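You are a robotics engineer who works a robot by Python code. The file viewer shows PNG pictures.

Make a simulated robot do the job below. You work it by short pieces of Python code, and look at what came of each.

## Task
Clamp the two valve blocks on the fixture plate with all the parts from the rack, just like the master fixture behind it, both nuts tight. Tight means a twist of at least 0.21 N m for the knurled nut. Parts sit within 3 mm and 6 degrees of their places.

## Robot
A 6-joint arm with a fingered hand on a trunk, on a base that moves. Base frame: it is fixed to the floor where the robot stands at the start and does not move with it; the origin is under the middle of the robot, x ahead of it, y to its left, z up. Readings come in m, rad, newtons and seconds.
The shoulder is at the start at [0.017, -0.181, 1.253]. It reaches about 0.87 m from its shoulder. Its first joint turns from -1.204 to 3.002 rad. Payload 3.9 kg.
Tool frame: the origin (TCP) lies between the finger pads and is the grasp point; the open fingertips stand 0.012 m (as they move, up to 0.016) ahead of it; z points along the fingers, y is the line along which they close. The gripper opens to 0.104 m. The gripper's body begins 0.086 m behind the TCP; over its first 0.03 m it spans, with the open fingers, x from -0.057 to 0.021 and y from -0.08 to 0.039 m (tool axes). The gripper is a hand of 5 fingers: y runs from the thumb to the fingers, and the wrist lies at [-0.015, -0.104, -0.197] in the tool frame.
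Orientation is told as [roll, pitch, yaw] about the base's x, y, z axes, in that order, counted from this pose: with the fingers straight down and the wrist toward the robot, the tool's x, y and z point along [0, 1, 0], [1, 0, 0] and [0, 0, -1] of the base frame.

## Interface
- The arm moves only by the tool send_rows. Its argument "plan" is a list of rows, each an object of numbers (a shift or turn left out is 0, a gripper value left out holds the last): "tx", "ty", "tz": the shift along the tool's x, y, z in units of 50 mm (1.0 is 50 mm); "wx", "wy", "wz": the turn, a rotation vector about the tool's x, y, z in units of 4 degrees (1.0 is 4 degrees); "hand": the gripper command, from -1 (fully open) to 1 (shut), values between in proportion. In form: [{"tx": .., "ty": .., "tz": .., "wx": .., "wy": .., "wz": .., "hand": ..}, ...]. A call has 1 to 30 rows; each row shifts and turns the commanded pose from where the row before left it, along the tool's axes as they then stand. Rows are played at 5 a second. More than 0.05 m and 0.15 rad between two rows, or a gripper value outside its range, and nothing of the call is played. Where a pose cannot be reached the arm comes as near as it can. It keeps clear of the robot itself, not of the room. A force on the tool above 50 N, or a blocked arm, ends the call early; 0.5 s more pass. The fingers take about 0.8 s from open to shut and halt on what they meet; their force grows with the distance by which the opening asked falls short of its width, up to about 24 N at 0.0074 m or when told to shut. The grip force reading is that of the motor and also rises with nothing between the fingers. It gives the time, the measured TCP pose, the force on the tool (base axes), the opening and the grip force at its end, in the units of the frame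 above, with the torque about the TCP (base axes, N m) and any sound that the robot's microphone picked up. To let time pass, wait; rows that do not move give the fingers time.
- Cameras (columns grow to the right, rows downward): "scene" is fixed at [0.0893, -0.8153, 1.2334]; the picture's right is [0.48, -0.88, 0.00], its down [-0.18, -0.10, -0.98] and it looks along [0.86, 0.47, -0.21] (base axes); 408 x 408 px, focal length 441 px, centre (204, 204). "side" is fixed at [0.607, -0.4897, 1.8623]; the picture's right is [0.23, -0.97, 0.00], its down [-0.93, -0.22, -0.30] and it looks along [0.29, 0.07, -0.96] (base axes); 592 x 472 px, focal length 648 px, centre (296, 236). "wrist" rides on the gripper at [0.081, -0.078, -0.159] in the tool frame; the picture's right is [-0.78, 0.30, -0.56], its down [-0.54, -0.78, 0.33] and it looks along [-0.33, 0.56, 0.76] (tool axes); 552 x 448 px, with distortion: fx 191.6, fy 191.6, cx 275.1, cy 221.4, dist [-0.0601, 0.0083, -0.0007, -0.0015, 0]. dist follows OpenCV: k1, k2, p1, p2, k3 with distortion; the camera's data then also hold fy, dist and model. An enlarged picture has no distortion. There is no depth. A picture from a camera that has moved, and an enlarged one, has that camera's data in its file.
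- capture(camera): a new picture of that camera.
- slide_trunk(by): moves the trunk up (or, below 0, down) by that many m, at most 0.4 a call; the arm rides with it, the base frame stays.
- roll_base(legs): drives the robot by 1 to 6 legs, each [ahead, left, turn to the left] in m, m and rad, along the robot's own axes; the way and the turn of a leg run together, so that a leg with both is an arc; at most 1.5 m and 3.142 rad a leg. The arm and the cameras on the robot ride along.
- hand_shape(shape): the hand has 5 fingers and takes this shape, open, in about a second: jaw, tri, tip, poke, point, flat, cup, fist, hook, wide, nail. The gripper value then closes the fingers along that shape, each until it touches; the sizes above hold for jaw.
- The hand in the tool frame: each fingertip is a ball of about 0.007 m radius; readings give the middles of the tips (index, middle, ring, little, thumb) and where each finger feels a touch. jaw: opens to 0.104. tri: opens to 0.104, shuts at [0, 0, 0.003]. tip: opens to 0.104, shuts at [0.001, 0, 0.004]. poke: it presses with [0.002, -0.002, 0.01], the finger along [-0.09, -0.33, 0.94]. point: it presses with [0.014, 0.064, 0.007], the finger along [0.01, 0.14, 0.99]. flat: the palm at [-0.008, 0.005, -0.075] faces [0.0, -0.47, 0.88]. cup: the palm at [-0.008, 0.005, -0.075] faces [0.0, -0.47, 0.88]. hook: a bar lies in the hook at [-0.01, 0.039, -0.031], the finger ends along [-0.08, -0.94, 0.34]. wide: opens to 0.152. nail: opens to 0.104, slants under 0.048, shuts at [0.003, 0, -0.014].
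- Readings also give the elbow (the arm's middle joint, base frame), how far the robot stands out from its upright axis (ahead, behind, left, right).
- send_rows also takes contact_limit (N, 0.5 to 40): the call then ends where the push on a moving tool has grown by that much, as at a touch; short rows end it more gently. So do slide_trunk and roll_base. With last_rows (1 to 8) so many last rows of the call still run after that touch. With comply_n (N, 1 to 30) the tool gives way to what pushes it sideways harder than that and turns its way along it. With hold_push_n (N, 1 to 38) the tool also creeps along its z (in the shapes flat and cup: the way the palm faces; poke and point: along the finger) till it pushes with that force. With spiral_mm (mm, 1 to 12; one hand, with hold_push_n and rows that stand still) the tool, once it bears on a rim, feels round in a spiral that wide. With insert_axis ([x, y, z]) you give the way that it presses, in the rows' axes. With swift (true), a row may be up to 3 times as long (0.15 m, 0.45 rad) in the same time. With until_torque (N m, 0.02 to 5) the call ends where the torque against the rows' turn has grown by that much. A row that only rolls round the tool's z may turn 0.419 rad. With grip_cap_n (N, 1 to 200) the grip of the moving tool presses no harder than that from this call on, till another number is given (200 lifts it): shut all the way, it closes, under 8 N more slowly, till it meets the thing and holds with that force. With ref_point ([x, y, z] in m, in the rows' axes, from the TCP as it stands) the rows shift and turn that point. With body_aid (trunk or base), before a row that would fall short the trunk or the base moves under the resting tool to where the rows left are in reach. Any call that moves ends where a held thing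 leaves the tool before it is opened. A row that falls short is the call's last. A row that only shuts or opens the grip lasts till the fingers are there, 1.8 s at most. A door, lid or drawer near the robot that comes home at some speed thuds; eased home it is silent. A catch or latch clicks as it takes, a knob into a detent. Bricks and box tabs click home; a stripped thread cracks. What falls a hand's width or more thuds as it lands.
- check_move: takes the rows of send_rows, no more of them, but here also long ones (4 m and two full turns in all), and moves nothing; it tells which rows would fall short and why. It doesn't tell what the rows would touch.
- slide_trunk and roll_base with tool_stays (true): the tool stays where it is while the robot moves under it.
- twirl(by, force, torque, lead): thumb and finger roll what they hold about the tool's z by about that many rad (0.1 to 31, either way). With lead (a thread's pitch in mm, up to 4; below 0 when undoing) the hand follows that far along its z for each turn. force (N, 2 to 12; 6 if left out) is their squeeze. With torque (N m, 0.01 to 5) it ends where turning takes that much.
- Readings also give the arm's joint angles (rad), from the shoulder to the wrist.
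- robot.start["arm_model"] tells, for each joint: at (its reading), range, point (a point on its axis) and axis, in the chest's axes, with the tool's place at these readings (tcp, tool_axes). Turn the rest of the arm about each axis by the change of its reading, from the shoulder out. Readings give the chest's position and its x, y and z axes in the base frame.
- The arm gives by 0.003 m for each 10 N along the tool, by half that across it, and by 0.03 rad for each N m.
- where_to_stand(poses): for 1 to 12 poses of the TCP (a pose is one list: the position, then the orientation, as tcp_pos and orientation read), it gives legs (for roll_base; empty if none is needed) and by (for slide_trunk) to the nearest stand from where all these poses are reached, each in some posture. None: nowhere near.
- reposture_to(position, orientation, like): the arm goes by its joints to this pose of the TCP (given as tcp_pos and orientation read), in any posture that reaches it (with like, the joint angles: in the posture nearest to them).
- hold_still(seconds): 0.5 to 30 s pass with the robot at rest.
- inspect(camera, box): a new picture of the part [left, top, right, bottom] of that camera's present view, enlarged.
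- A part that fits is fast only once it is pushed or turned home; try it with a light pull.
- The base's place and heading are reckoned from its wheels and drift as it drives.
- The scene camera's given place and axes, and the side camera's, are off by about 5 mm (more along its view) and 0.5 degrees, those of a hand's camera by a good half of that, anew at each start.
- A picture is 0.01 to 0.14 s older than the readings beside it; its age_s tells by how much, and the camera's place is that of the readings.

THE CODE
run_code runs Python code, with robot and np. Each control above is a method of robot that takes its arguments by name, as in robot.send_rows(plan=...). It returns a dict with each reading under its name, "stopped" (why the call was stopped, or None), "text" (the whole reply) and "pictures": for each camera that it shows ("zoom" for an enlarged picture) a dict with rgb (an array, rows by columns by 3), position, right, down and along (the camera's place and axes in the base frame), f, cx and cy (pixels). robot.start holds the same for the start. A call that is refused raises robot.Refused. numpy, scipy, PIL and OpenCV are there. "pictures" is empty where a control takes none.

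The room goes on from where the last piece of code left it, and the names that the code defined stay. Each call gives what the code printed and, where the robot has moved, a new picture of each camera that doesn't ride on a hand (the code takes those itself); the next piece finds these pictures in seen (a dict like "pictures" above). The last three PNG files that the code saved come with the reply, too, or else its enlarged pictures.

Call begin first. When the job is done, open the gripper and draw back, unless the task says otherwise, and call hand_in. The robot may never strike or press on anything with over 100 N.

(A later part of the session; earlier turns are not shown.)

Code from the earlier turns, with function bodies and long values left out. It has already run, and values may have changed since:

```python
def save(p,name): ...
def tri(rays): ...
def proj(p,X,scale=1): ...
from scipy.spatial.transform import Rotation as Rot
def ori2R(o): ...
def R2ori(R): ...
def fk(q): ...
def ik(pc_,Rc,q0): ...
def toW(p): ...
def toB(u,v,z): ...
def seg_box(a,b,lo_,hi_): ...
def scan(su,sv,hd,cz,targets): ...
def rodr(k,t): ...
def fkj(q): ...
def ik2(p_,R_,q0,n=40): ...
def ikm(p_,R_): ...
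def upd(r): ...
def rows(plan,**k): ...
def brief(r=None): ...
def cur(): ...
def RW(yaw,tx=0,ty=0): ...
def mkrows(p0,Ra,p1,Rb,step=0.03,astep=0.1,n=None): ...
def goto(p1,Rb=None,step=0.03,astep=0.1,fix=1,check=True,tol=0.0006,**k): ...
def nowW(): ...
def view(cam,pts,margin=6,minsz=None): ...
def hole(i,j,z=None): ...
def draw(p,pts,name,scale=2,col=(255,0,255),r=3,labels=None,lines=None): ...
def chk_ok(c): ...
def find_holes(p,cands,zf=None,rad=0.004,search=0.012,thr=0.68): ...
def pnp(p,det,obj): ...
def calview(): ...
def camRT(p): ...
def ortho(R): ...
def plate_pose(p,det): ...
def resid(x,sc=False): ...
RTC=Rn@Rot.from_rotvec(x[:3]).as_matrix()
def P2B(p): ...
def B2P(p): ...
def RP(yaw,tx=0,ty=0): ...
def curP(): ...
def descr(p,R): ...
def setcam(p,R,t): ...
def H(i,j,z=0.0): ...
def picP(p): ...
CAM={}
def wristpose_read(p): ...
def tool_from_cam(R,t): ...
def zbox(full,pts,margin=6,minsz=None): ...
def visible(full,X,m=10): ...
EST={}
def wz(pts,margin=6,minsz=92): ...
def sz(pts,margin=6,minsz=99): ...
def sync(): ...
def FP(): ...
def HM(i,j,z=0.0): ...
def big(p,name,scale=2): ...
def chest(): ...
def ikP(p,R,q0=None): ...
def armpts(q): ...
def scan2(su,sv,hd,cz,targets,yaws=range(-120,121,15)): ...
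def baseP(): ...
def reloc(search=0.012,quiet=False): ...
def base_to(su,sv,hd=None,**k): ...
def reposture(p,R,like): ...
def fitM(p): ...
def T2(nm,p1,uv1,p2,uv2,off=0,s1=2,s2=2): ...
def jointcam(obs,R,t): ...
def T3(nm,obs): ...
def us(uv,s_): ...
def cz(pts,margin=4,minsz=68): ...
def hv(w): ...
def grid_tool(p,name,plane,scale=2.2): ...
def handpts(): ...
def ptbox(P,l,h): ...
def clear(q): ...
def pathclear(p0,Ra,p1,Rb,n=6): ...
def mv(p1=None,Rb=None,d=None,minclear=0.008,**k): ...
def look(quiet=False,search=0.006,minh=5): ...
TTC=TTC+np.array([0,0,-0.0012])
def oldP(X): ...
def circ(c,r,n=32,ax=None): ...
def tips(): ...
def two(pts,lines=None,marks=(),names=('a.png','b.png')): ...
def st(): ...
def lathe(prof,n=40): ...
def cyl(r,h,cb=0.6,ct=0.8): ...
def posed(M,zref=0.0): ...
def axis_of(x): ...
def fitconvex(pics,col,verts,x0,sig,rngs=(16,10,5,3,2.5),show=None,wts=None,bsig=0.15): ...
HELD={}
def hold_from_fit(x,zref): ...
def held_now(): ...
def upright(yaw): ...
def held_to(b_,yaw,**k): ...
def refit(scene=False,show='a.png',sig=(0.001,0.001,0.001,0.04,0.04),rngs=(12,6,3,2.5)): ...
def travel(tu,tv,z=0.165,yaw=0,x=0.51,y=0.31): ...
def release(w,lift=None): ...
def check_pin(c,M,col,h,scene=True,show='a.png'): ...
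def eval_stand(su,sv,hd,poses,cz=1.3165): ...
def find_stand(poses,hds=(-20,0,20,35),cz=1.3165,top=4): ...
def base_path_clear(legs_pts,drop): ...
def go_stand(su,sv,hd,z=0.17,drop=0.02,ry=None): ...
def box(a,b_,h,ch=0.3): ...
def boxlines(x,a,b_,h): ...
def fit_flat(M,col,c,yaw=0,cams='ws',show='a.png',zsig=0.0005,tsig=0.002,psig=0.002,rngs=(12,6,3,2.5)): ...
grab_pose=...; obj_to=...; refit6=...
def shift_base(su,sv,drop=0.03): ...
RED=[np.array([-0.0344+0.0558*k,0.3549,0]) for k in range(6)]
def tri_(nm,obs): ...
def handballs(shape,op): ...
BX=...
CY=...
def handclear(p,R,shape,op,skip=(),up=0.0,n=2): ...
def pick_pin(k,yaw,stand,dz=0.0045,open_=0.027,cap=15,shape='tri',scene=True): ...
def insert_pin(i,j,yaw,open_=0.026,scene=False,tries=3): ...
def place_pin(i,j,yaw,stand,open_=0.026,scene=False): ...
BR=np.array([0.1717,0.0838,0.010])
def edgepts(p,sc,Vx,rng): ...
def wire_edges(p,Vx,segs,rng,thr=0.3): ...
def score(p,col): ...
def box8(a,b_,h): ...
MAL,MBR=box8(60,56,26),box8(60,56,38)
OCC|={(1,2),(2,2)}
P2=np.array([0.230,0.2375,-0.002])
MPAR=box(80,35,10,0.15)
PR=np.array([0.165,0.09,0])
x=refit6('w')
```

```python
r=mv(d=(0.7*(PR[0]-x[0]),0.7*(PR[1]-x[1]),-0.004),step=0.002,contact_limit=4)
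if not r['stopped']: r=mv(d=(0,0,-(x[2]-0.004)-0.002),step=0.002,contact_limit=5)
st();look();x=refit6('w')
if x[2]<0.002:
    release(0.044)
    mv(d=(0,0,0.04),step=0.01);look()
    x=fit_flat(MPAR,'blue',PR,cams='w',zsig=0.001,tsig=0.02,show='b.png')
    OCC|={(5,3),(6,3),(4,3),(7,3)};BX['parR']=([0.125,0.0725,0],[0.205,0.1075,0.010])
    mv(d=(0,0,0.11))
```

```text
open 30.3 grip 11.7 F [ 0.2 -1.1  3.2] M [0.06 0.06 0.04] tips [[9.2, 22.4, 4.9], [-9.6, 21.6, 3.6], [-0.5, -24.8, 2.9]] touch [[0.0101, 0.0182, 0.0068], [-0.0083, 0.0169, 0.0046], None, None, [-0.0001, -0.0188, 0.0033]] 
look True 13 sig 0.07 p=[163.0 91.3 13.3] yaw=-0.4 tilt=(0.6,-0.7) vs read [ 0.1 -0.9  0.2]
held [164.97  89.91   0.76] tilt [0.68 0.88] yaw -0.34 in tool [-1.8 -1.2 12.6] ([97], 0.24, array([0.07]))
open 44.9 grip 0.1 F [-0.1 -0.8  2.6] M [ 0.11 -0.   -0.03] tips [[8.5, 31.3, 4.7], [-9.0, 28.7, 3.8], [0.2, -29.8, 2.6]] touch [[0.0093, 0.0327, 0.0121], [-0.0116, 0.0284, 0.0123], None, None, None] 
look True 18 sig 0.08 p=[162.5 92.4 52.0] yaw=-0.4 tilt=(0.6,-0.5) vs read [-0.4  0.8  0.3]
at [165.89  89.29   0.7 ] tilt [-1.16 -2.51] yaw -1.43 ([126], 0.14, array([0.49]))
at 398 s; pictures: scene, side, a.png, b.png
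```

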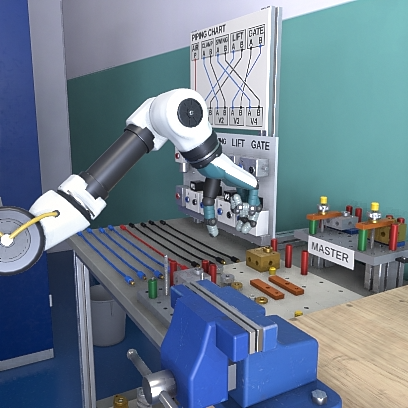

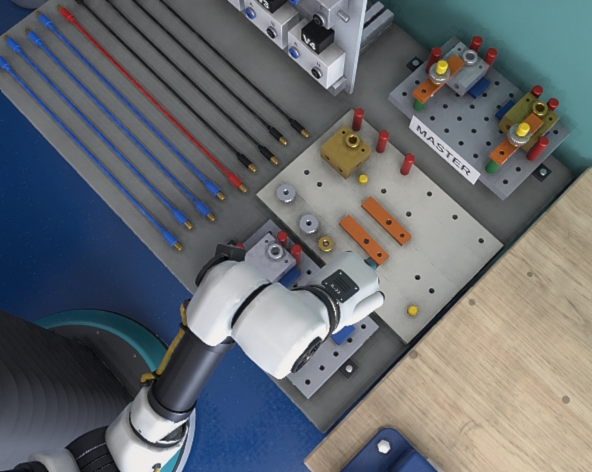

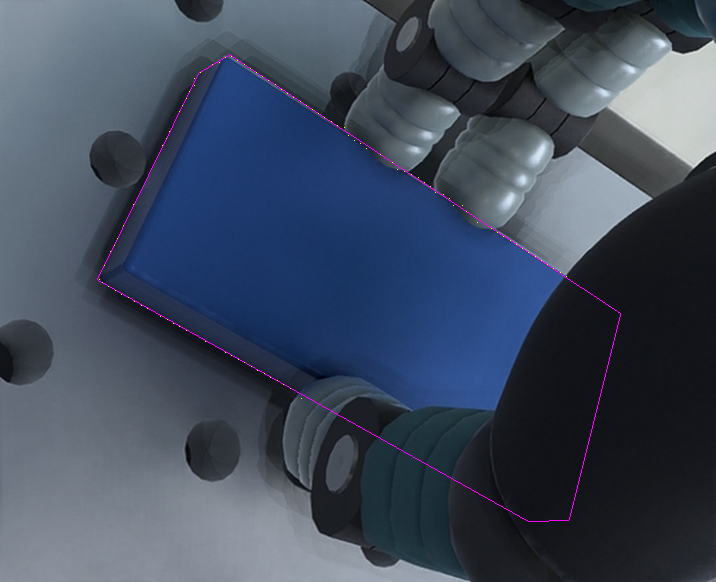

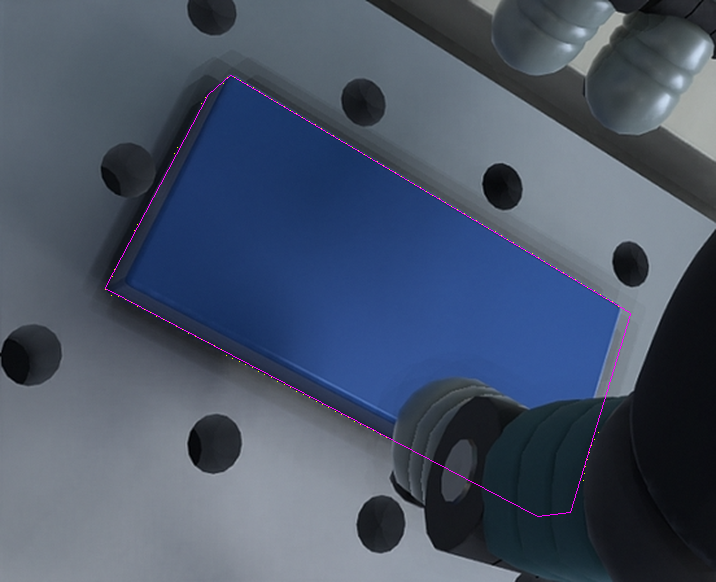

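```python
mv((0.24,0.12,0.16),RP(0));look()
x=fit_flat(box8(80,35,10),None,PR,cams='w',zsig=0.001,tsig=0.02,show='a.png',rngs=(4,2.5,2))
print([(y,handclear(RED[2]+[0,0,0.049],RP(y),'tip',27,skip=('pin2',),up=0.12)) for y in (-30,-45,-55)])
if abs(x[2])<0.001:
    pick_pin(2,-42,(-0.15,-0.358,15),shape='tip',cap=12);HELD['h']=0.055
print(find_stand([(H(5,4,0.05),0),(H(5,4,0.18),0),(H(6,4,0.05),0),(H(6,4,0.18),0)],hds=(15,)))
print(find_stand([(H(7,2,0.05),0),(H(7,2,0.18),0)],hds=(0,15,)))
```

```text
look True 20 sig 0.26 p=[240.3 120.6 160.4] yaw=0.2 tilt=(0.2,-0.3) vs read [ 0.8  0.3 -0.6]
at [164.84  90.47  -0.6 ] tilt [2.42 2.53] yaw -0.02 ([332], 0.15, array([0.34]))
[(-30, [(3.7, 'mplate', 10), (32.5, 'pin1', 1)]), (-45, [(7.2, 'mplate', 10), (26.1, 'pin1', 2)]), (-55, [(10.9, 'mplate', 10), (21.6, 'pin1', 2)])]
base [-0.143 -0.36  15.062] p=[-13.1 205.9 167.9] yaw=14.9 tilt=(0.1,0.3)
look True 28 sig 0.04 p=[76.8 324.9 164.0] yaw=-41.8 tilt=(0.1,0.0) vs read [1.2 0.9 0.5]
look True 19 sig 0.04 p=[76.6 353.9 145.2] yaw=-42.2 tilt=(0.1,-0.1) vs read [-0.2  0.8 -0.9]
look True 18 sig 0.02 p=[77.6 355.0 73.0] yaw=-42.2 tilt=(-0.0,-0.0) vs read [ 1.1  0.9 -1.3]
look True 17 sig 0.02 p=[77.6 353.7 48.8] yaw=-41.8 tilt=(0.1,-0.1) vs read [0.5 1.3 1.9]
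look True 16 sig 0.02 p=[77.6 354.0 48.4] yaw=-41.7 tilt=(0.1,-0.0) vs read [0.5 1.2 1.9]
open 12.2 grip 12.1 F [0.1 0.  0.1] M [-0.02  0.03 -0.03] tips [[0.5, 12.0, 4.1], [-9.1, -3.2, -52.8], [0.2, -13.1, 2.6]] touch [[0.0011, 0.0083, 0.004], None, None, None, [-0.0004, -0.0077, 0.0019]] 
open 12.2 grip 11.9 F [ 1.3 -0.7 -0.5] M [-0.   -0.04 -0.02] tips [[0.5, 12.0, 4.1], [-9.8, -2.0, -58.5], [0.1, -13.0, 2.3]] touch [[0.001, 0.0078, 0.0042], None, None, None, [0.0, -0.0082, 0.0029]] 
look True 19 sig 0.02 p=[77.0 351.7 85.2] yaw=-41.7 tilt=(0.0,-0.0) vs read [-0.3  1.2 -0.1]
held base [ 75.96 351.24  35.02] lean [1.61 1.42] in tool [ 0.5 -1.  50.2] ([171, 167], 0.3, array([-0.25, -0.53]))
[(0.435, -0.027, -0.553, 15.0, 0.46, 0.094), (0.435, -0.12, -0.515, 15.0, 0.46, 0.086), (0.435, -0.136, -0.458, 15.0, 0.5, 0.058), (0.389, -0.105, -0.573, 15.0, 0.4, 0.107)]
[(0.45, -0.15, -0.54, 0.0, 0.47, 0.086), (0.45, -0.23, -0.42, 0.0, 0.61, 0.086), (0.45, -0.23, -0.48, 0.0, 0.54, 0.086), (0.435, 0.018, -0.613, 15.0, 0.46, 0.072)]
at 420 s; pictures: scene, side, a.png, b.png
```

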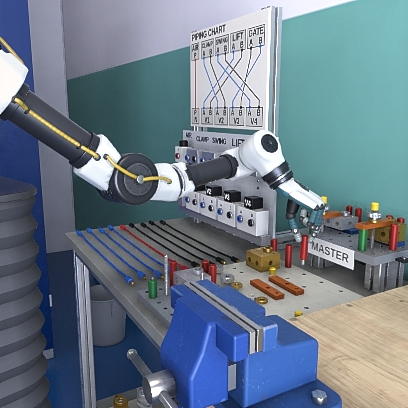

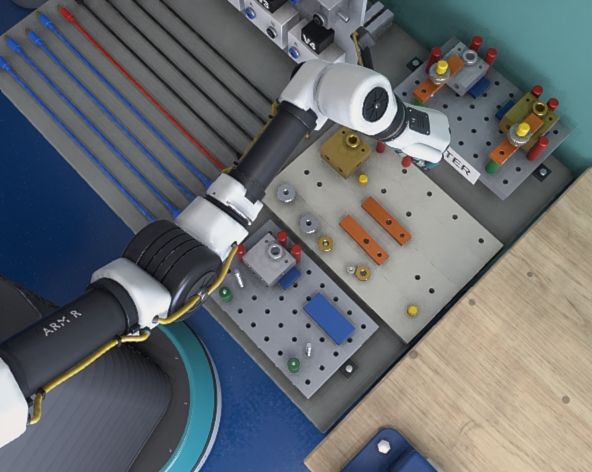

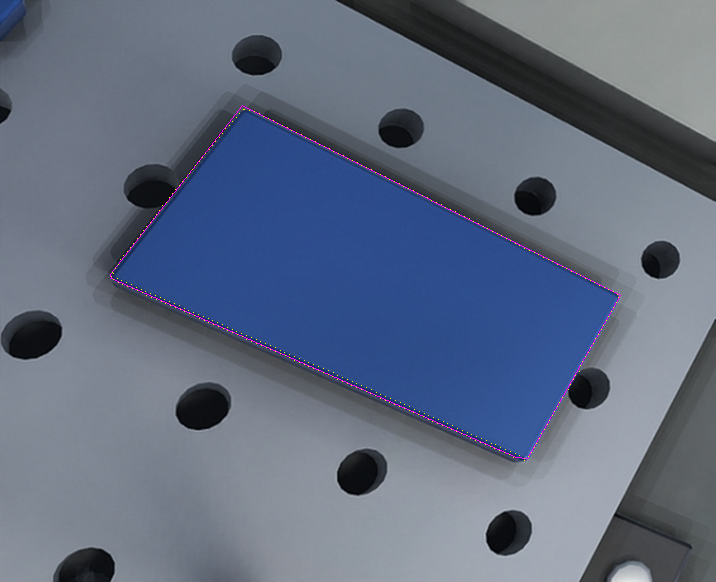

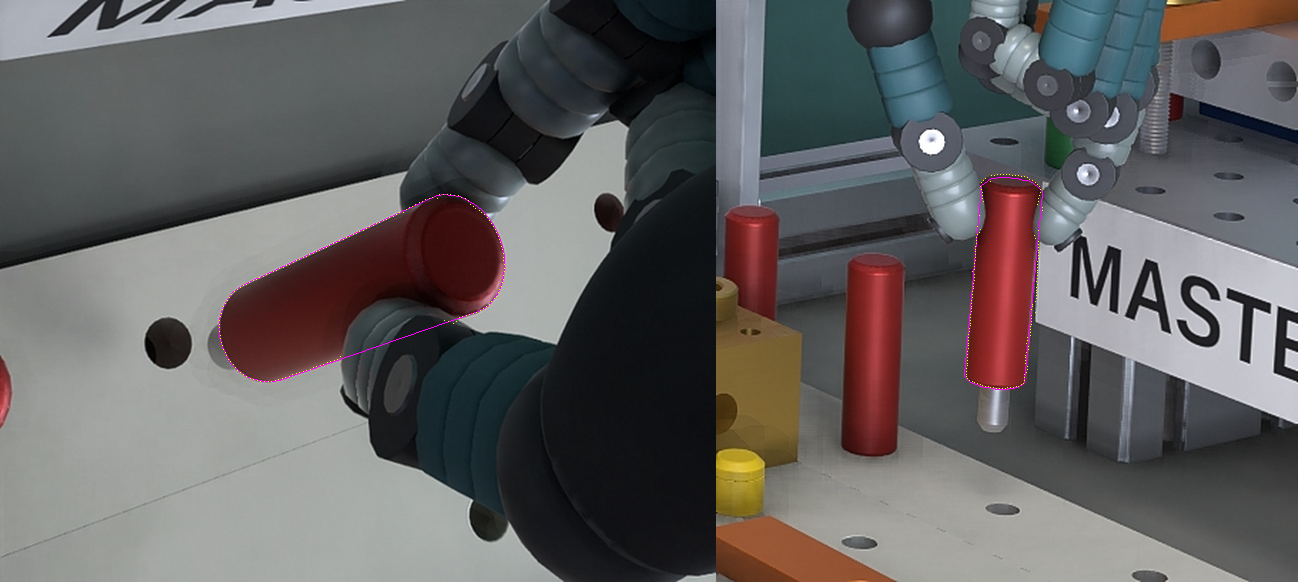

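```python
x=fit_flat(MPAR,'blue',PR,cams='s',zsig=0.0003,tsig=0.003,show='b.png',rngs=(4,2.5,2))
place_pin(6,4,0,(-0.11,-0.50,15))
```

```text
at [165.7   89.74   0.  ] tilt [ 0. -0.] yaw -0.30 ([167], 0.09, array([1.1]))
base [-0.111 -0.497 15.057] p=[27.5 67.8 178.3] yaw=-30.0 tilt=(-0.1,0.2)
held base [179.52 119.81 127.1 ] lean [0.36 2.11] in tool [ 0.6 -1.1 50.5] ([171], 0.12, array([-0.32]))
open 12.2 grip 12.6 F [-0.1 -0.6 -1.1] M [-0.   -0.01 -0.02] tips [[0.5, 12.0, 4.1], [-9.8, -2.0, -58.5], [0.1, -13.0, 2.3]] touch [[0.0011, 0.0081, 0.0038], None, None, None, [0.0004, -0.0071, 0.0025]] 
room [(29.7, 'parR', 0), (35.7, 'stud2', 4)]
held base [180.33 118.69  77.97] lean [-0.26 -0.09] in tool [ 0.5 -1.  50.4] ([170], 0.2, array([-0.03]))
look True 16 sig 0.13 p=[179.9 119.0 69.4] yaw=-0.1 tilt=(-2.1,-0.3) vs read [-0.1  0.2 -0.2]
held base [179.41 119.79  19.29] lean [-0.17 -0.03] in tool [ 0.8 -1.1 50.1] ([170], 0.2, array([-0.17]))
open 11.7 grip 11.7 F [ 0.4 -0.   3. ] M [-0.02  0.01 -0.02] tips [[0.5, 12.0, 4.1], [-9.8, -2.0, -58.5], [0.1, -13.0, 2.3]] touch [[0.0014, 0.008, 0.0044], None, None, None, [-0.0001, -0.0072, 0.0032]] 
held base [180.43 119.74   0.33] lean [-0.09 -0.29] in tool [ 1.  -1.2 49.8] ([168], 0.35, array([-0.5]))
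open 27.4 grip 0.0 F [-0.  -0.2  0.1] M [ 0.01 -0.01 -0.03] tips [[0.3, 21.1, 4.7], [-7.8, -4.3, -48.4], [0.0, -20.4, 2.5]] touch None 
look True 16 sig 0.15 p=[180.6 119.4 77.5] yaw=-0.1 tilt=(-2.2,-0.3) vs read [ 1.8 -0.5  0.5]
pin at [180.45 119.62   0.49] lean [0.3  0.13] ([197], 0.24, array([-0.36]))
at 438 s; pictures: scene, side, b.png, a.png, c.png
```

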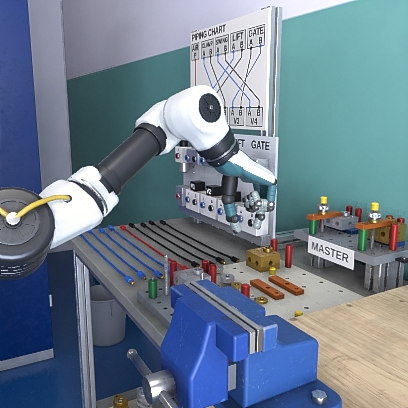

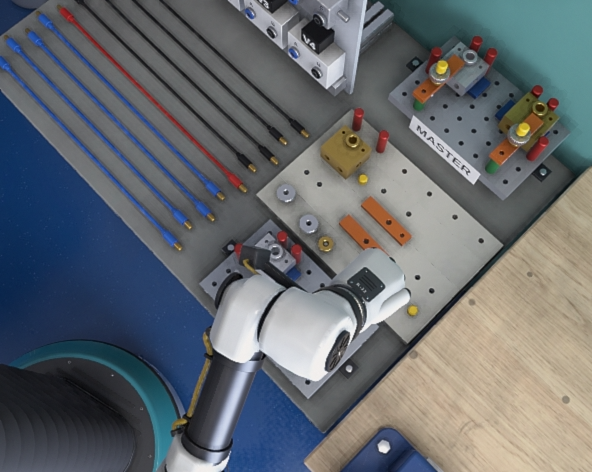

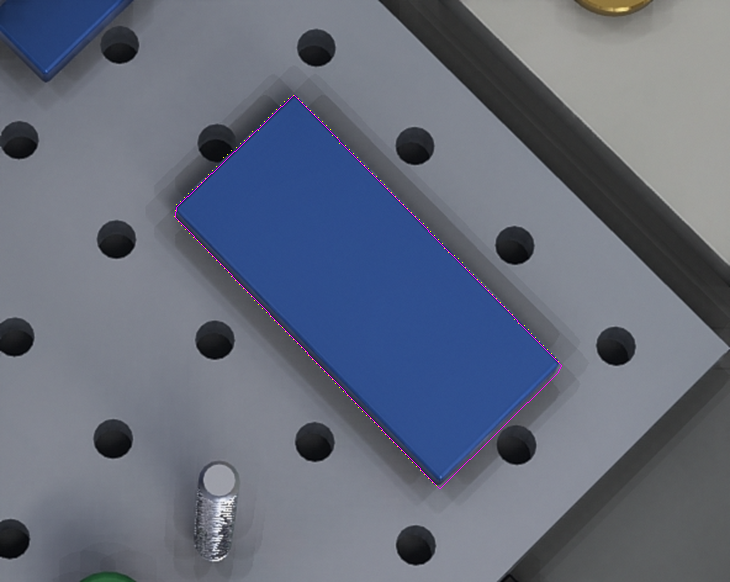

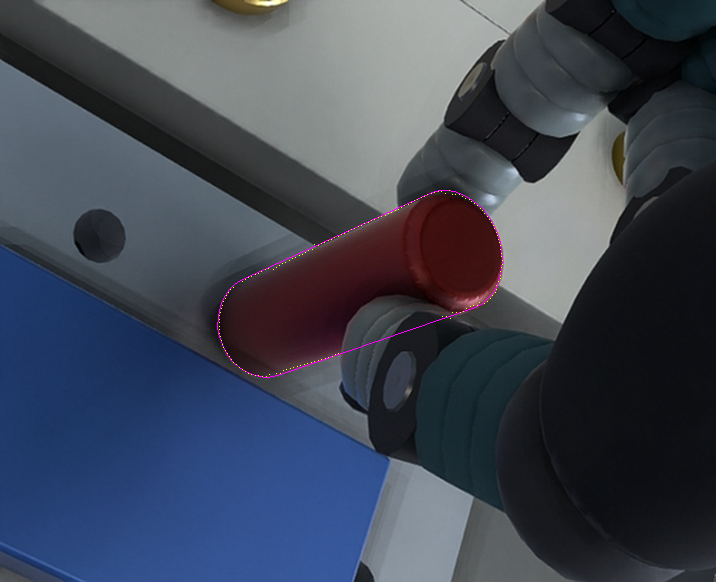

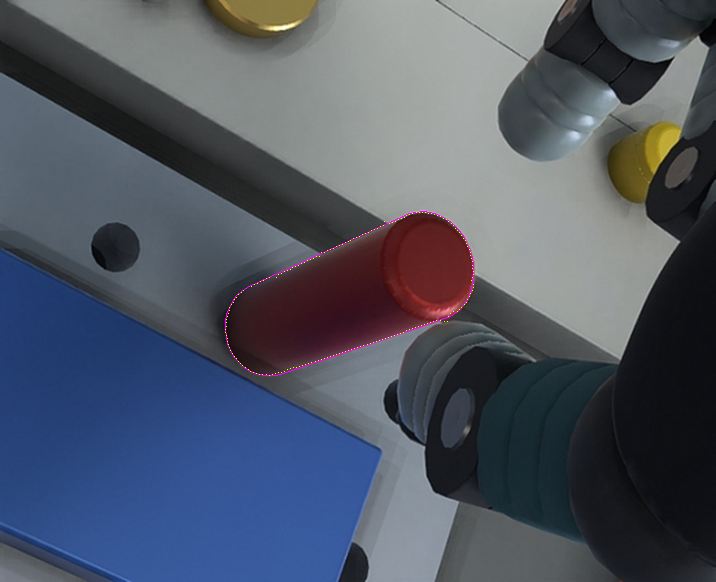

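```python
print([(y,handclear(RED[1]+[0,0,0.049],RP(y),'tip',26,skip=('pin1',),up=0.12)) for y in (0,8,15)])
pick_pin(1,10,(-0.18,-0.358,15),shape='tip',cap=12,open_=0.026);HELD['h']=0.055
place_pin(5,4,0,(-0.13,-0.50,15))
```

```text
[(0, [(3.5, 'mplate', 10), (3.6, 'brass', 0)]), (8, [(4.2, 'brass', 0), (4.5, 'mplate', 16)]), (15, [(4.1, 'mplate', 16), (5.2, 'brass', 0)])]
base [-0.18  -0.356 14.922] p=[-39.8 206.7 170.1] yaw=-0.3 tilt=(0.3,0.1)
look False 2 sig 9.00 p=[22.2 324.5 164.9] yaw=10.0 tilt=(-0.0,-0.0) vs read [0. 0. 0.]
look False 4 sig 9.00 p=[21.7 353.5 146.2] yaw=10.1 tilt=(0.1,0.2) vs read [0. 0. 0.]
look False 2 sig 9.00 p=[22.1 354.3 70.5] yaw=9.9 tilt=(0.0,0.0) vs read [0. 0. 0.]
look False 3 sig 9.00 p=[21.2 354.8 49.3] yaw=10.1 tilt=(0.0,0.0) vs read [0. 0. 0.]
open 10.4 grip 12.1 F [ 0.1 -0.1  0. ] M [ 0.01 -0.   -0.02] tips [[1.2, 11.1, 4.2], [-8.0, -3.9, -53.0], [-0.6, -14.6, 2.8]] touch [[0.0009, 0.0064, 0.0038], None, None, None, [0.0004, -0.0082, 0.0032]] 
open 10.5 grip 12.0 F [-0.5 -0.5 -0.4] M [-0.03  0.01 -0.01] tips [[1.0, 10.2, 4.4], [-8.9, -3.0, -58.8], [-0.2, -14.6, 2.5]] touch [[0.0011, 0.0055, 0.0037], None, None, None, [0.001, -0.0089, 0.0026]] 
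look False 2 sig 9.00 p=[21.6 351.6 85.1] yaw=10.0 tilt=(0.0,0.1) vs read [0. 0. 0.]
held base [ 21.5  350.98  34.52] lean [-0.03 -1.39] in tool [ 0.1 -0.9 50.5] ([169, 143], 0.25, array([-0.43, -0.33]))
base [-0.129 -0.505 15.214] p=[8.4 65.7 181.7] yaw=9.9 tilt=(-0.1,0.1)
held base [148.78 119.01 126.59] lean [0.14 0.44] in tool [ 0.5 -1.  51.3] ([170], 0.18, array([-0.34]))
open 10.0 grip 12.1 F [ 0.8  0.8 -0.4] M [-0.02 -0.01  0.05] tips [[1.3, 10.0, 3.6], [-8.9, -3.0, -58.8], [-0.2, -14.6, 3.4]] touch [[0.0009, 0.0075, 0.0031], None, None, None, [0.001, -0.0097, 0.0028]] 
room [(18.6, 'red64', 14), (30.4, 'parR', 0)]
held base [150.71 119.48  77.63] lean [-0.4  -0.38] in tool [ 0.3 -0.9 51.4] ([170], 0.13, array([0.07]))
look True 17 sig 0.13 p=[151.4 121.2 69.5] yaw=-0.1 tilt=(0.2,0.1) vs read [1.  0.9 1.2]
held base [150.95 120.02  18.33] lean [-0.08  0.31] in tool [ 0.3 -1.  51.2] ([168], 0.3, array([0.11]))
held base [149.83 120.12  18.1 ] lean [ 0.12 -0.25] in tool [ 0.3 -1.  51.1] ([168], 0.32, array([0.09]))
open 10.0 grip 12.4 F [0.4 0.4 3. ] M [-0.03  0.01  0.02] tips [[1.3, 10.0, 3.6], [-8.9, -3.0, -58.8], [-0.2, -14.6, 3.4]] touch [[0.0011, 0.0071, 0.004], None, None, None, [0.0007, -0.0093, 0.0032]] 
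held base [150.32 120.58  -0.23] lean [-0.91 -0.28] in tool [-0.5 -1.  51.1] ([166], 0.18, array([0.37]))
open 27.8 grip 0.1 F [ 0.2 -0.   0.8] M [-0.02 -0.   -0.01] tips [[0.4, 20.3, 3.3], [-8.6, -4.0, -46.8], [0.2, -21.0, 3.1]] touch None 
look True 17 sig 0.14 p=[149.9 120.9 79.1] yaw=-0.1 tilt=(-0.4,0.3) vs read [ 0.6 -0.9  0.4]
pin at [150.16 120.26   0.33] lean [ 0.05 -0.08] ([182], 0.26, array([0.24]))
at 471 s; pictures: scene, side, b.png, a.png, c.png
```

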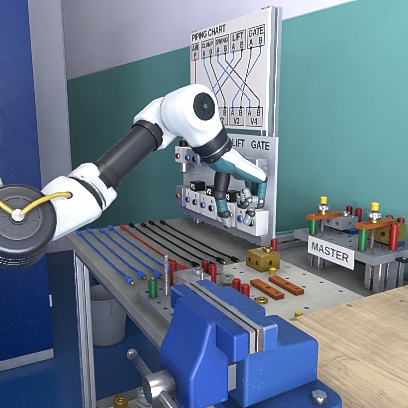

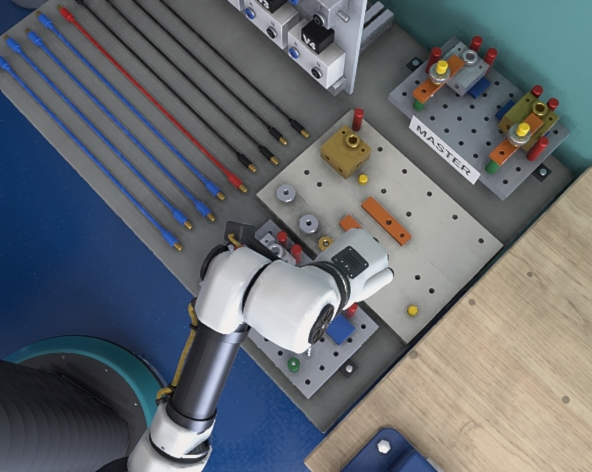

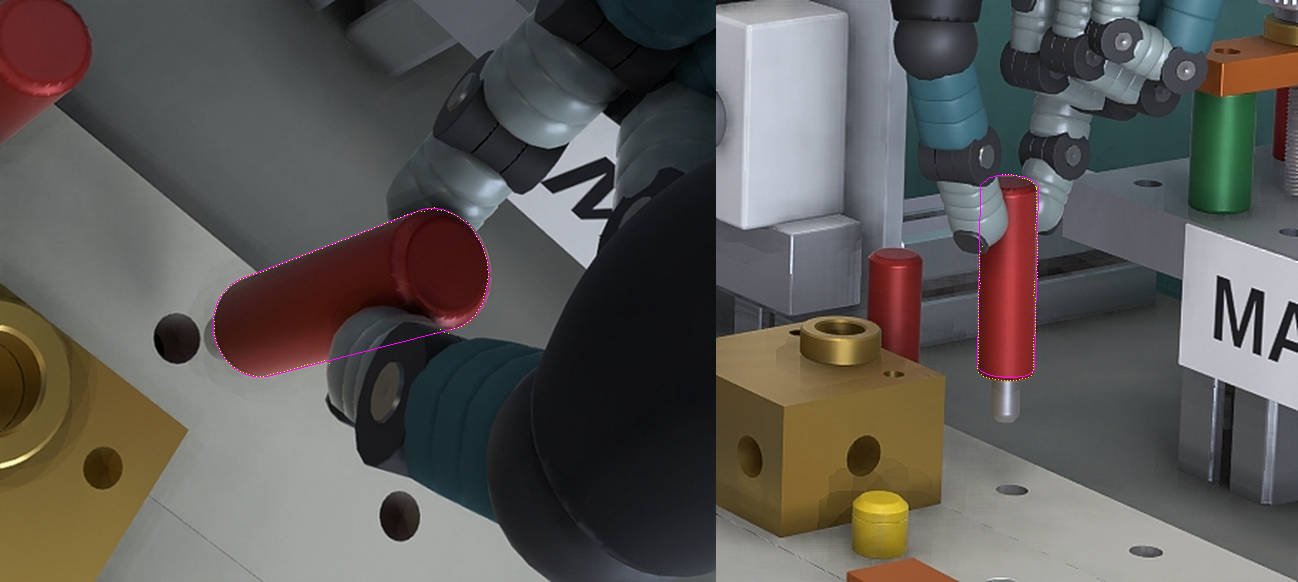

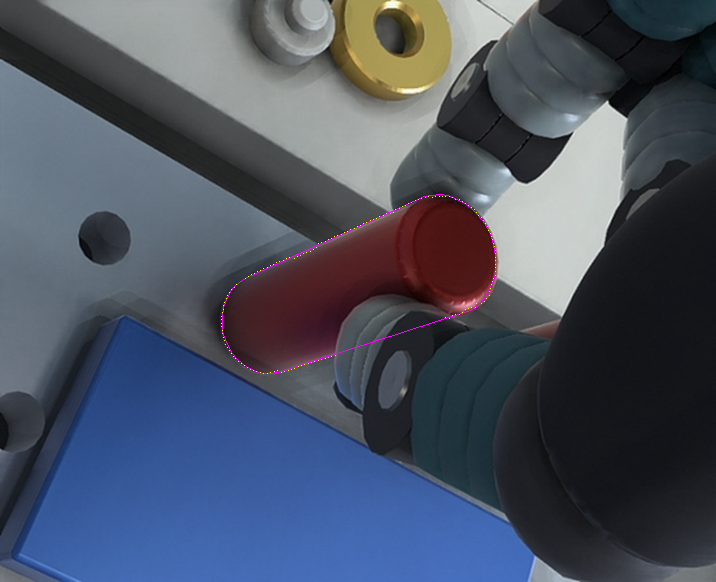

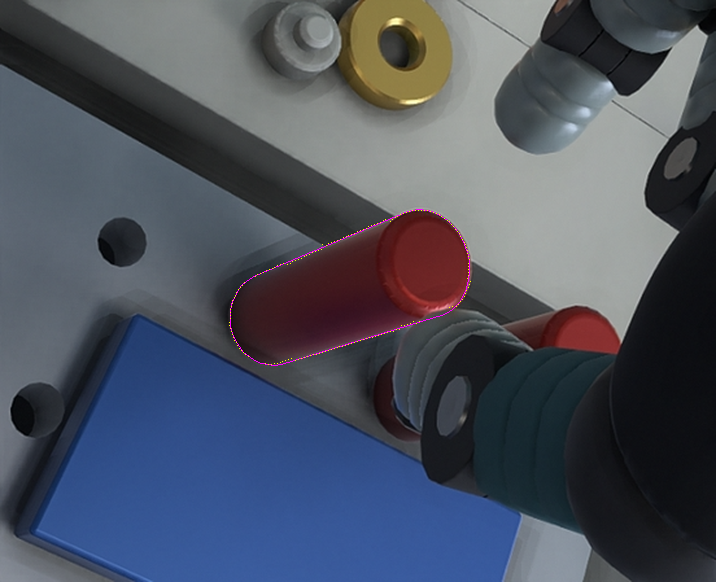

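```python
print([(y,handclear(RED[0]+[0,0,0.050],RP(y),'tip',26,skip=('pin0',),up=0.12,n=3)) for y in (0,8,15)])
pick_pin(0,8,(-0.23,-0.358,15),shape='tip',cap=12,open_=0.026,dz=0.0035);HELD['h']=0.055
place_pin(7,2,0,(-0.15,-0.50,0))
```

```text
[(0, [(4.5, 'brass', 0), (7.9, 'mplate', 16), (13.5, 'bboss', 0)]), (8, [(4.6, 'brass', 0), (10.0, 'mplate', 16), (11.5, 'bboss', 0)]), (15, [(4.8, 'brass', 0), (8.9, 'mplate', 19), (10.1, 'bboss', 0)])]
base [-0.228 -0.357 15.054] p=[-92.9 206.4 168.0] yaw=0.4 tilt=(0.5,0.2)
look False 1 sig 9.00 p=[-34.7 323.7 166.1] yaw=8.2 tilt=(0.4,0.1) vs read [0. 0. 0.]
look False 2 sig 9.00 p=[-34.8 352.5 145.0] yaw=8.1 tilt=(0.3,0.1) vs read [0. 0. 0.]
look False 1 sig 9.00 p=[-34.0 354.0 72.4] yaw=8.1 tilt=(0.2,0.1) vs read [0. 0. 0.]
look False 1 sig 9.00 p=[-32.8 353.9 50.7] yaw=8.1 tilt=(0.3,0.1) vs read [0. 0. 0.]
open 11.0 grip 5.3 F [-0.1 -0.   0. ] M [-0.03  0.03 -0.01] tips [[1.2, 10.2, 3.7], [-8.8, -4.5, -53.6], [0.1, -14.1, 2.7]] touch [[0.0013, 0.0066, 0.0033], None, None, None, [0.0012, -0.0095, 0.0022]] 
open 11.7 grip 5.4 F [-0.2 -0.   0.4] M [ 0.02 -0.03 -0.02] tips [[1.2, 10.2, 3.7], [-7.3, -3.0, -57.4], [0.1, -14.1, 2.7]] touch [[0.0021, 0.0068, 0.0038], None, None, None, [0.0018, -0.0088, 0.0024]] 
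look False 1 sig 9.00 p=[-33.2 351.3 86.9] yaw=8.1 tilt=(0.2,0.1) vs read [0. 0. 0.]
held base [-35.08 350.49  33.55] lean [-0.5  -0.06] in tool [ 0.9 -1.3 52.5] ([175, 129], 0.22, array([-0.25, -0.61]))
base [-0.235 -0.354  0.031] p=[49.3 156.5 179.8] yaw=-7.0 tilt=(0.1,0.1)
base [-0.147 -0.498 -0.198] p=[134.1 9.3 179.8] yaw=-7.1 tilt=(-0.0,0.1)
held base [208.38  58.55 125.25] lean [-1.53  0.71] in tool [ 2.4 -2.1 52.4] ([176], 0.35, array([-0.02]))
open 10.1 grip 5.0 F [-1.1  0.1 -0.3] M [-0.   -0.01  0.01] tips [[0.4, 9.6, 4.5], [-7.9, -2.8, -58.1], [-0.5, -14.3, 3.3]] touch [[0.002, 0.0062, 0.0042], None, None, None, [0.0007, -0.0095, 0.0025]] 
room [(17.4, 'stud2', 4), (25.2, 'red64', 9)]
held base [208.85  58.93  77.45] lean [0.41 0.76] in tool [ 2.4 -2.6 52.4] ([175], 0.19, array([-0.77]))
look True 18 sig 0.09 p=[213.8 61.6 73.0] yaw=0.0 tilt=(-1.6,1.2) vs read [-0.4 -1.5 -0.4]
held base [209.81  60.41  20.44] lean [-0.05 -0.29] in tool [ 2.9 -2.6 52.6] ([146], 0.17, array([-0.43]))
open 11.0 grip 11.3 F [0.2 0.  4. ] M [0.01 0.03 0.04] tips [[1.2, 10.2, 4.6], [-7.9, -2.8, -57.9], [1.4, -13.9, 2.5]] touch [[0.0019, 0.006, 0.0038], None, None, None, [0.0018, -0.0091, 0.0034]] 
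held base [210.06  59.72  -0.07] lean [0.41 0.23] in tool [ 3.5 -2.6 52.3] ([119], 0.25, array([-0.23]))
open 26.9 grip 0.0 F [ 0.1 -0.1  0.2] M [-0.01  0.01  0.  ] tips [[-0.2, 20.8, 3.6], [-8.7, -4.0, -47.4], [0.0, -20.5, 3.4]] touch None 
look True 18 sig 0.09 p=[214.9 60.8 78.9] yaw=0.0 tilt=(-1.6,1.1) vs read [-0.1  0.2  0.1]
pin at [210.09  59.68  -0.08] lean [0.41 0.44] ([155], 0.17, array([-0.31]))
at 507 s; pictures: scene, side, b.png, a.png, c.png
```

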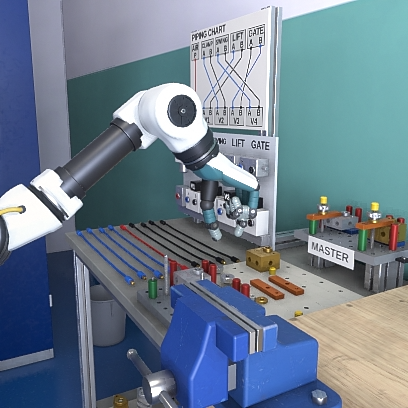

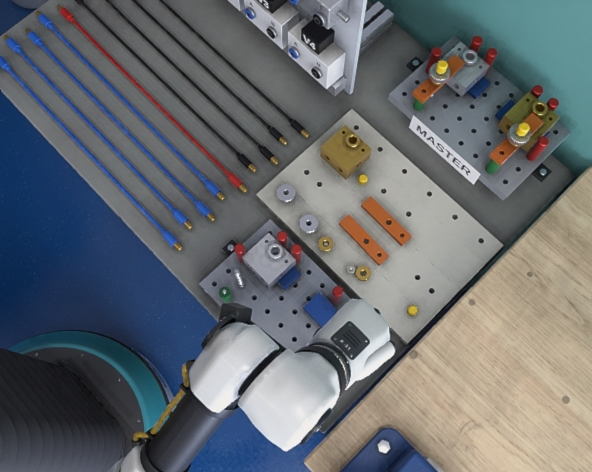

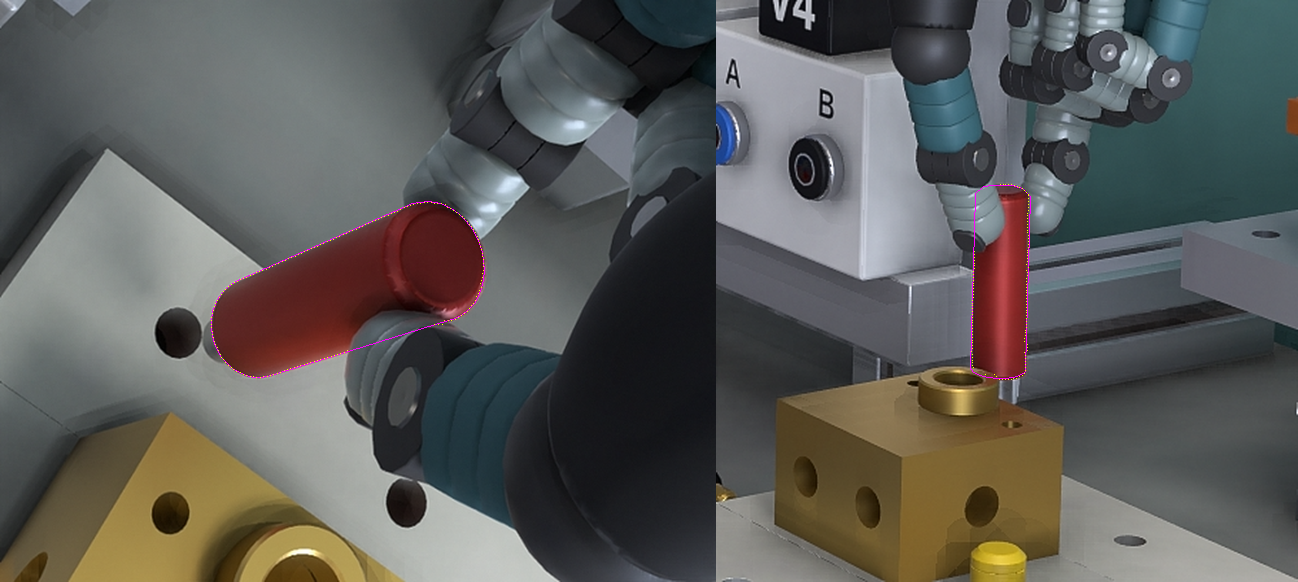

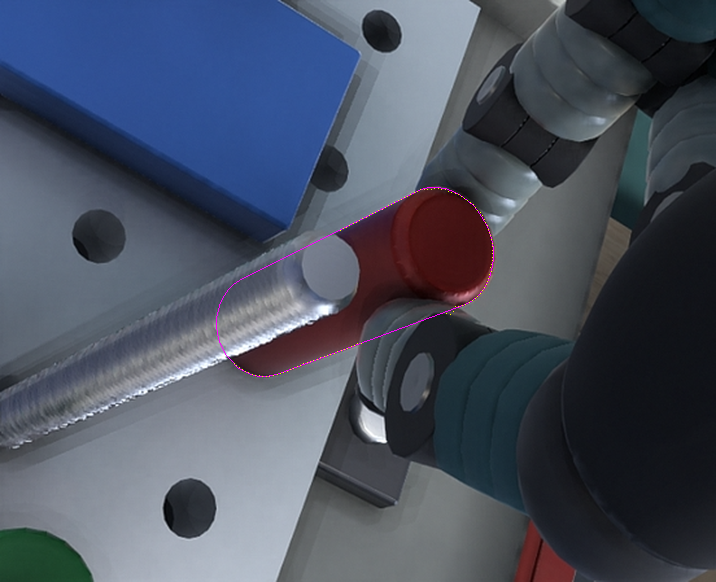

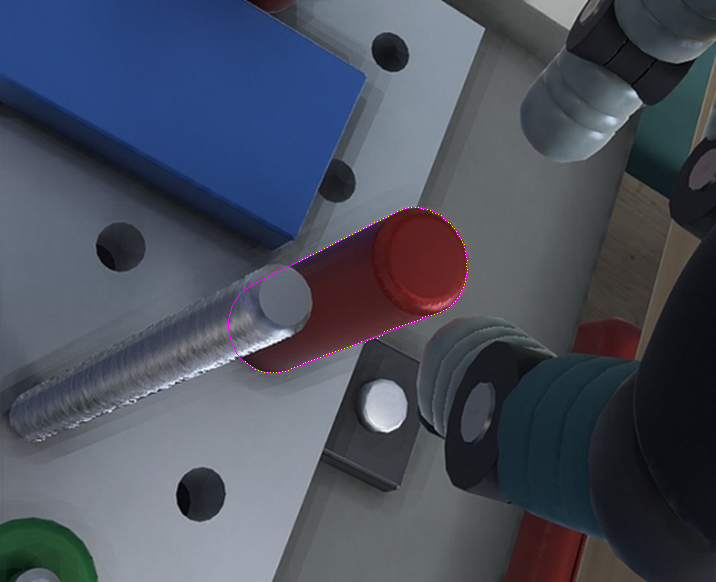

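```python
xB=fit_flat(MBR,None,np.array([-0.0098,0.302,-0.002]),yaw=-0.5,cams='s',show='b.png',rngs=(6,3,2))
Ro=Rot.from_rotvec([0,0,xB[5]]).as_matrix();gp=xB[:3]+Ro@[0,0.001,0];gp[2]=0.029;gyaw=np.degrees(xB[5])+90
print(handclear(gp,RP(gyaw),'tri',71,up=0.13,n=4,skip=('brass',)))
print(handclear(BR+[0,0.001,0.031],RP(90),'tri',68,up=0.1,n=4))
upd(robot.hand_shape(shape='tri'));rows([{'hand':hv(0.071)}])
go_stand(-0.11,-0.358,35)
mv((gp[0]+0.01,gp[1]-0.04,0.16),RP(gyaw));look()
mv((gp[0],gp[1],0.13),RP(gyaw));look()
mv((gp[0],gp[1],0.065),RP(gyaw),step=0.015,contact_limit=3);look()
xB2=fit_flat(MBR,None,xB[:3],yaw=np.degrees(xB[5]),cams='w',show='a.png',rngs=(8,4,2))
```

```text
at [ -9.71 302.    -2.04] tilt [ 0.06 -0.02] yaw -0.02 ([335], 0.07, array([-0.07]))
[(7.0, 'cap1', 0), (9.9, 'bboss', 20), (27.3, 'valves', 16), (45.4, 'mplate', 25)]
[(6.5, 'red54', 19), (9.4, 'red72', 0), (11.6, 'red64', 21), (19.5, 'parR', 7)]
base [-0.15  -0.5   35.003] p=[-211.6 78.9 168.8] yaw=35.2 tilt=(0.1,-0.0)
base [-0.111 -0.365 35.175] p=[-174.1 217.7 169.6] yaw=35.2 tilt=(0.1,-0.2)
reloc FAILED 0
no reloc here
look True 21 sig 0.06 p=[2.7 265.4 158.8] yaw=89.8 tilt=(-0.4,-0.2) vs read [ 2.5 -1.1 -0.5]
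look True 13 sig 0.06 p=[-9.5 302.3 130.0] yaw=89.8 tilt=(0.0,0.2) vs read [ 1.2 -0.9  0.9]
look True 6 sig 0.24 p=[-9.6 303.9 64.6] yaw=90.2 tilt=(0.3,-0.1) vs read [0.6 0.6 0.4]
at [-10.21 301.98  -1.99] tilt [-0.1  -0.05] yaw -0.03 ([377], 0.04, array([-0.07]))
at 523 s; pictures: scene, side, b.png, a.png
```

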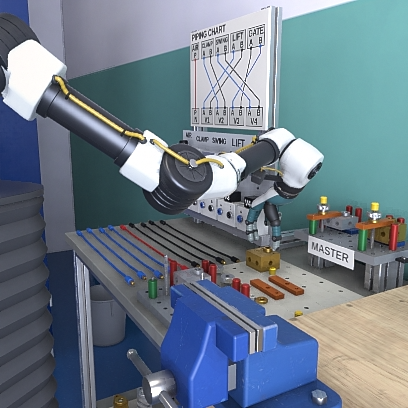

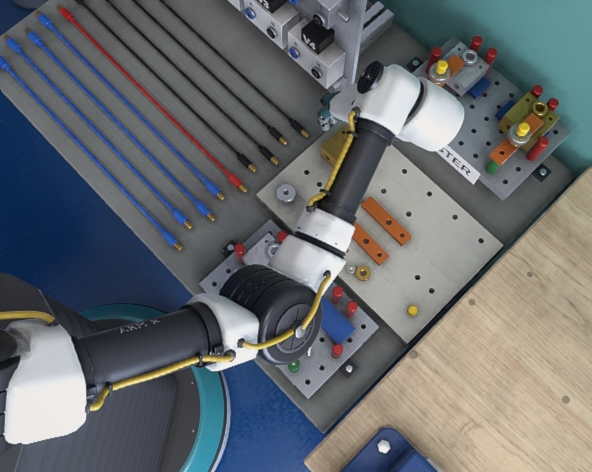

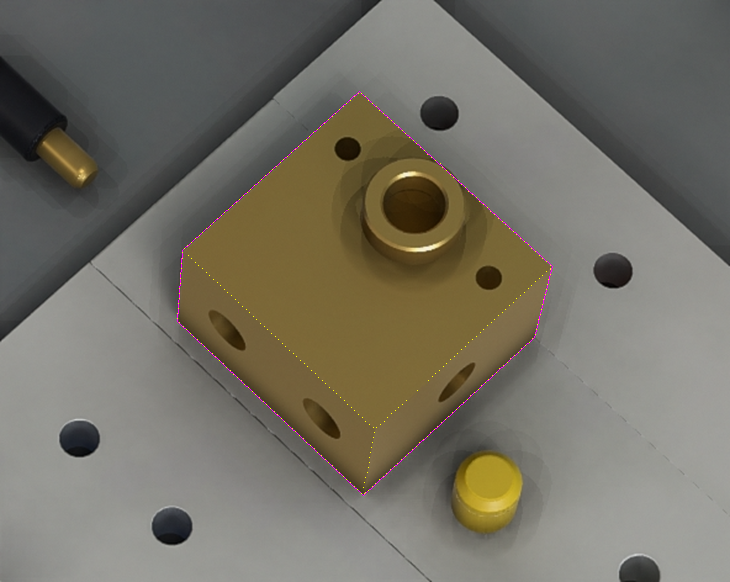

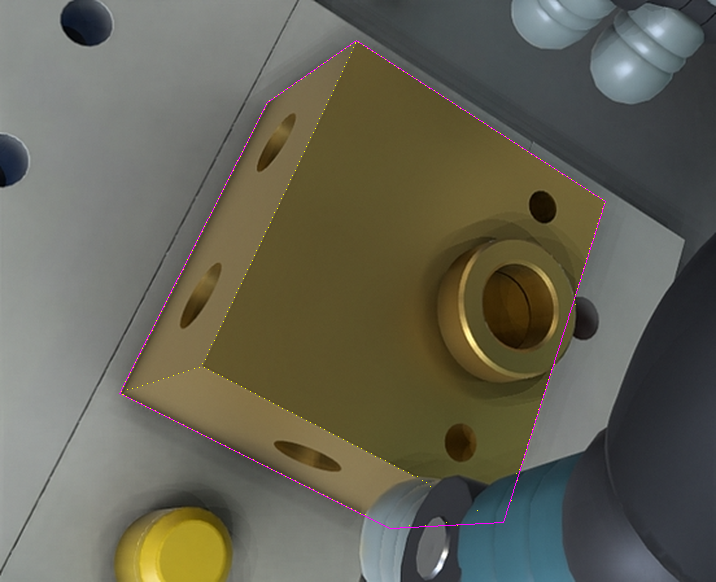

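```python
r=mv((-0.010,0.3028,0.029),RP(90),step=0.005,contact_limit=3);look()
if not r['stopped']:
    HELD.clear();grab_pose(np.r_[xB2[:2],-0.002,0,0,xB2[5]]);HELD.update(M=MBR,col=None)
    rows([{'hand':1.0}],grip_cap_n=24);st()
    r=mv(d=(0,0,0.008),step=0.002,pad=3);st();look();refit6('w',rngs=(10,6,3,2))
    upd(robot.hold_still(seconds=2));st();look(quiet=True);refit6('w',rngs=(6,3,2))
```

```text
look False 4 sig 9.00 p=[-11.2 304.0 30.7] yaw=89.7 tilt=(0.1,0.3) vs read [0. 0. 0.]
open 49.9 grip 23.7 F [-1.   0.1  0. ] M [-0.   -0.01 -0.04] tips [[9.7, 34.3, 4.6], [-7.5, 34.5, 4.3], [0.6, -34.9, 2.3]] touch [[0.0092, 0.03, 0.0045], [-0.0093, 0.0307, 0.004], None, None, [-0.0006, -0.0299, 0.0037]] 
open 48.6 grip 24.1 F [-0.   0.2 -9.5] M [-0.01  0.   -0.03] tips [[9.7, 34.3, 4.6], [-9.5, 33.8, 4.0], [0.6, -34.9, 2.3]] touch [[0.0095, 0.0296, 0.0037], [-0.0088, 0.0297, 0.0039], None, None, [0.0001, -0.0297, 0.0024]] 
look False 4 sig 9.00 p=[-11.8 303.3 35.6] yaw=89.9 tilt=(0.1,0.5) vs read [0. 0. 0.]
held [-11.4  302.09   2.77] tilt [-0.37  0.  ] yaw 0.08 in tool [ 0.7  1.4 34.2] ([305], 0.06, array([-0.26]))
open 48.6 grip 23.4 F [ 0.   0.2 -9.6] M [-0.03 -0.02  0.  ] tips [[9.7, 34.3, 4.6], [-9.5, 33.8, 4.0], [0.6, -34.9, 2.3]] touch [[0.0095, 0.0299, 0.0035], [-0.0085, 0.0297, 0.0035], None, None, [-0.0002, -0.0299, 0.0023]] 
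held [-11.64 302.2    2.58] tilt [-0.37  0.02] yaw 0.07 in tool [ 0.6  1.6 34.4] ([314], 0.04, array([-0.08]))
at 530 s; pictures: scene, side, a.png
```

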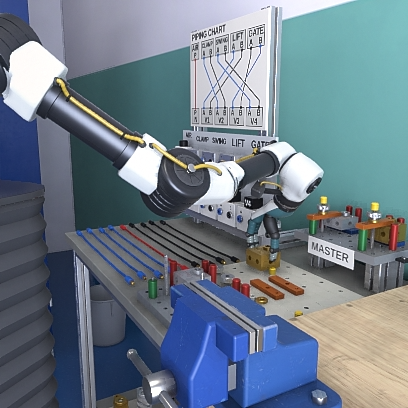

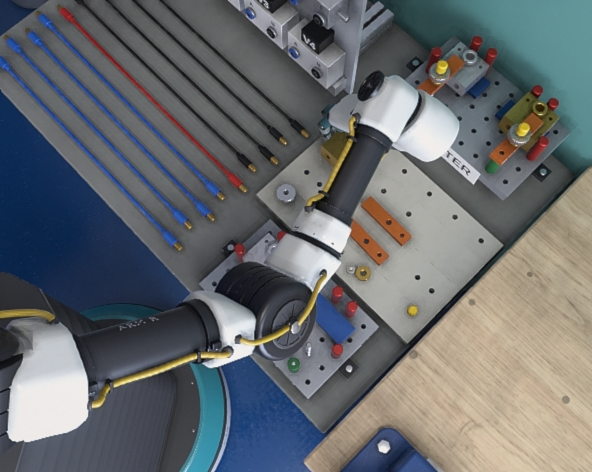

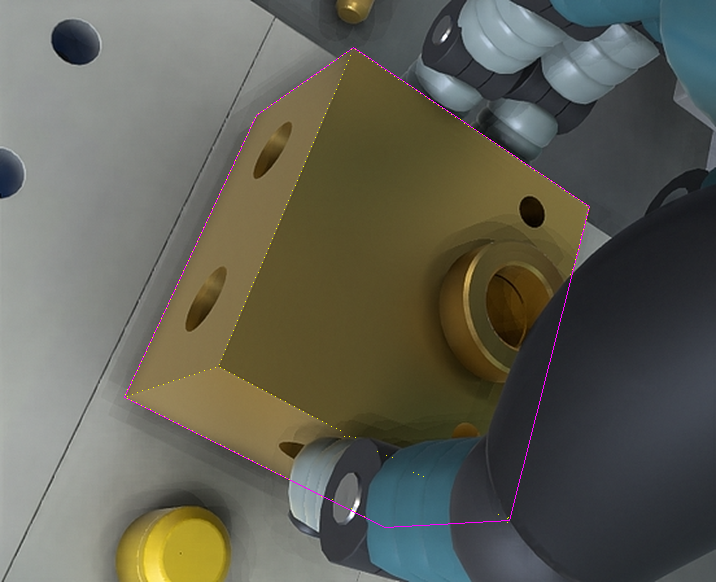

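```python
_look=look
def look(quiet=False,**k):
    ok=_look(quiet=quiet,**k)
    if not ok:
        p,R=CAM['tool']
        if np.linalg.norm(p-EST['p'])<0.003: p=(p+EST['p'])/2
        EST.update(p=p,R=R);CAM.update(R=R@RTC,t=p+R@TTC,tool=(p,R));CAM['full']=setcam(CAM['full'],CAM['R'],CAM['t'])
    return ok
for k in range(3):
    look(quiet=True);refit6('w',rngs=(6,3,2));upd(robot.hold_still(seconds=3));st()
look(quiet=True);refit6('w',rngs=(6,3,2))
print(find_stand([(BR+[0,0,0.033],90),(BR+[0,0,0.15],90)],hds=(10,20,28,35)))
```

```text
held [-12.58 302.99   0.4 ] tilt [-0.6   0.63] yaw 0.25 in tool [-0.2  1.7 35.9] ([253], 0.08, array([1.03]))
open 48.6 grip 23.8 F [ 0.2 -0.1 -9.6] M [ 0.02 -0.03  0.01] tips [[9.7, 34.3, 4.6], [-9.5, 33.8, 4.0], [0.6, -34.9, 2.3]] touch [[0.0089, 0.0292, 0.0047], [-0.0092, 0.0303, 0.0037], None, None, [0.0005, -0.0297, 0.0034]] 
held [-11.28 302.18   2.64] tilt [-0.38  0.  ] yaw 0.06 in tool [ 0.7 -0.1 33.3] ([318], 0.06, array([0.08]))
open 48.6 grip 24.0 F [ 0.   0.2 -9.7] M [-0.01 -0.02  0.01] tips [[9.7, 34.3, 4.6], [-9.5, 33.8, 4.0], [0.6, -34.9, 2.3]] touch [[0.0084, 0.0301, 0.0032], [-0.0088, 0.0296, 0.005], None, None, [0.0001, -0.0306, 0.0031]] 
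held [-11.42 302.15   2.63] tilt [-0.37  0.02] yaw 0.07 in tool [ 0.8 -0.2 33.1] ([314], 0.04, array([-0.05]))
open 48.6 grip 23.8 F [ 0.  -0.  -9.7] M [-0.03  0.01 -0.01] tips [[9.7, 34.3, 4.6], [-9.5, 33.8, 4.0], [0.6, -34.9, 2.3]] touch [[0.0088, 0.0301, 0.0042], [-0.0085, 0.0302, 0.0038], None, None, [0.0002, -0.0301, 0.0029]] 
held [-11.54 302.18   2.54] tilt [-0.38  0.03] yaw 0.07 in tool [ 0.8 -0.2 33.1] ([313], 0.04, array([-0.05]))
[(0.341, -0.02, -0.494, 28.0, 0.54, 0.03), (0.312, -0.098, -0.461, 20.0, 0.37, 0.04), (0.197, -0.023, -0.434, 20.0, 0.43, -0.003), (0.177, -0.189, -0.406, 10.0, 0.19, 0.053)]
at 539 s; pictures: scene, side, a.png
```

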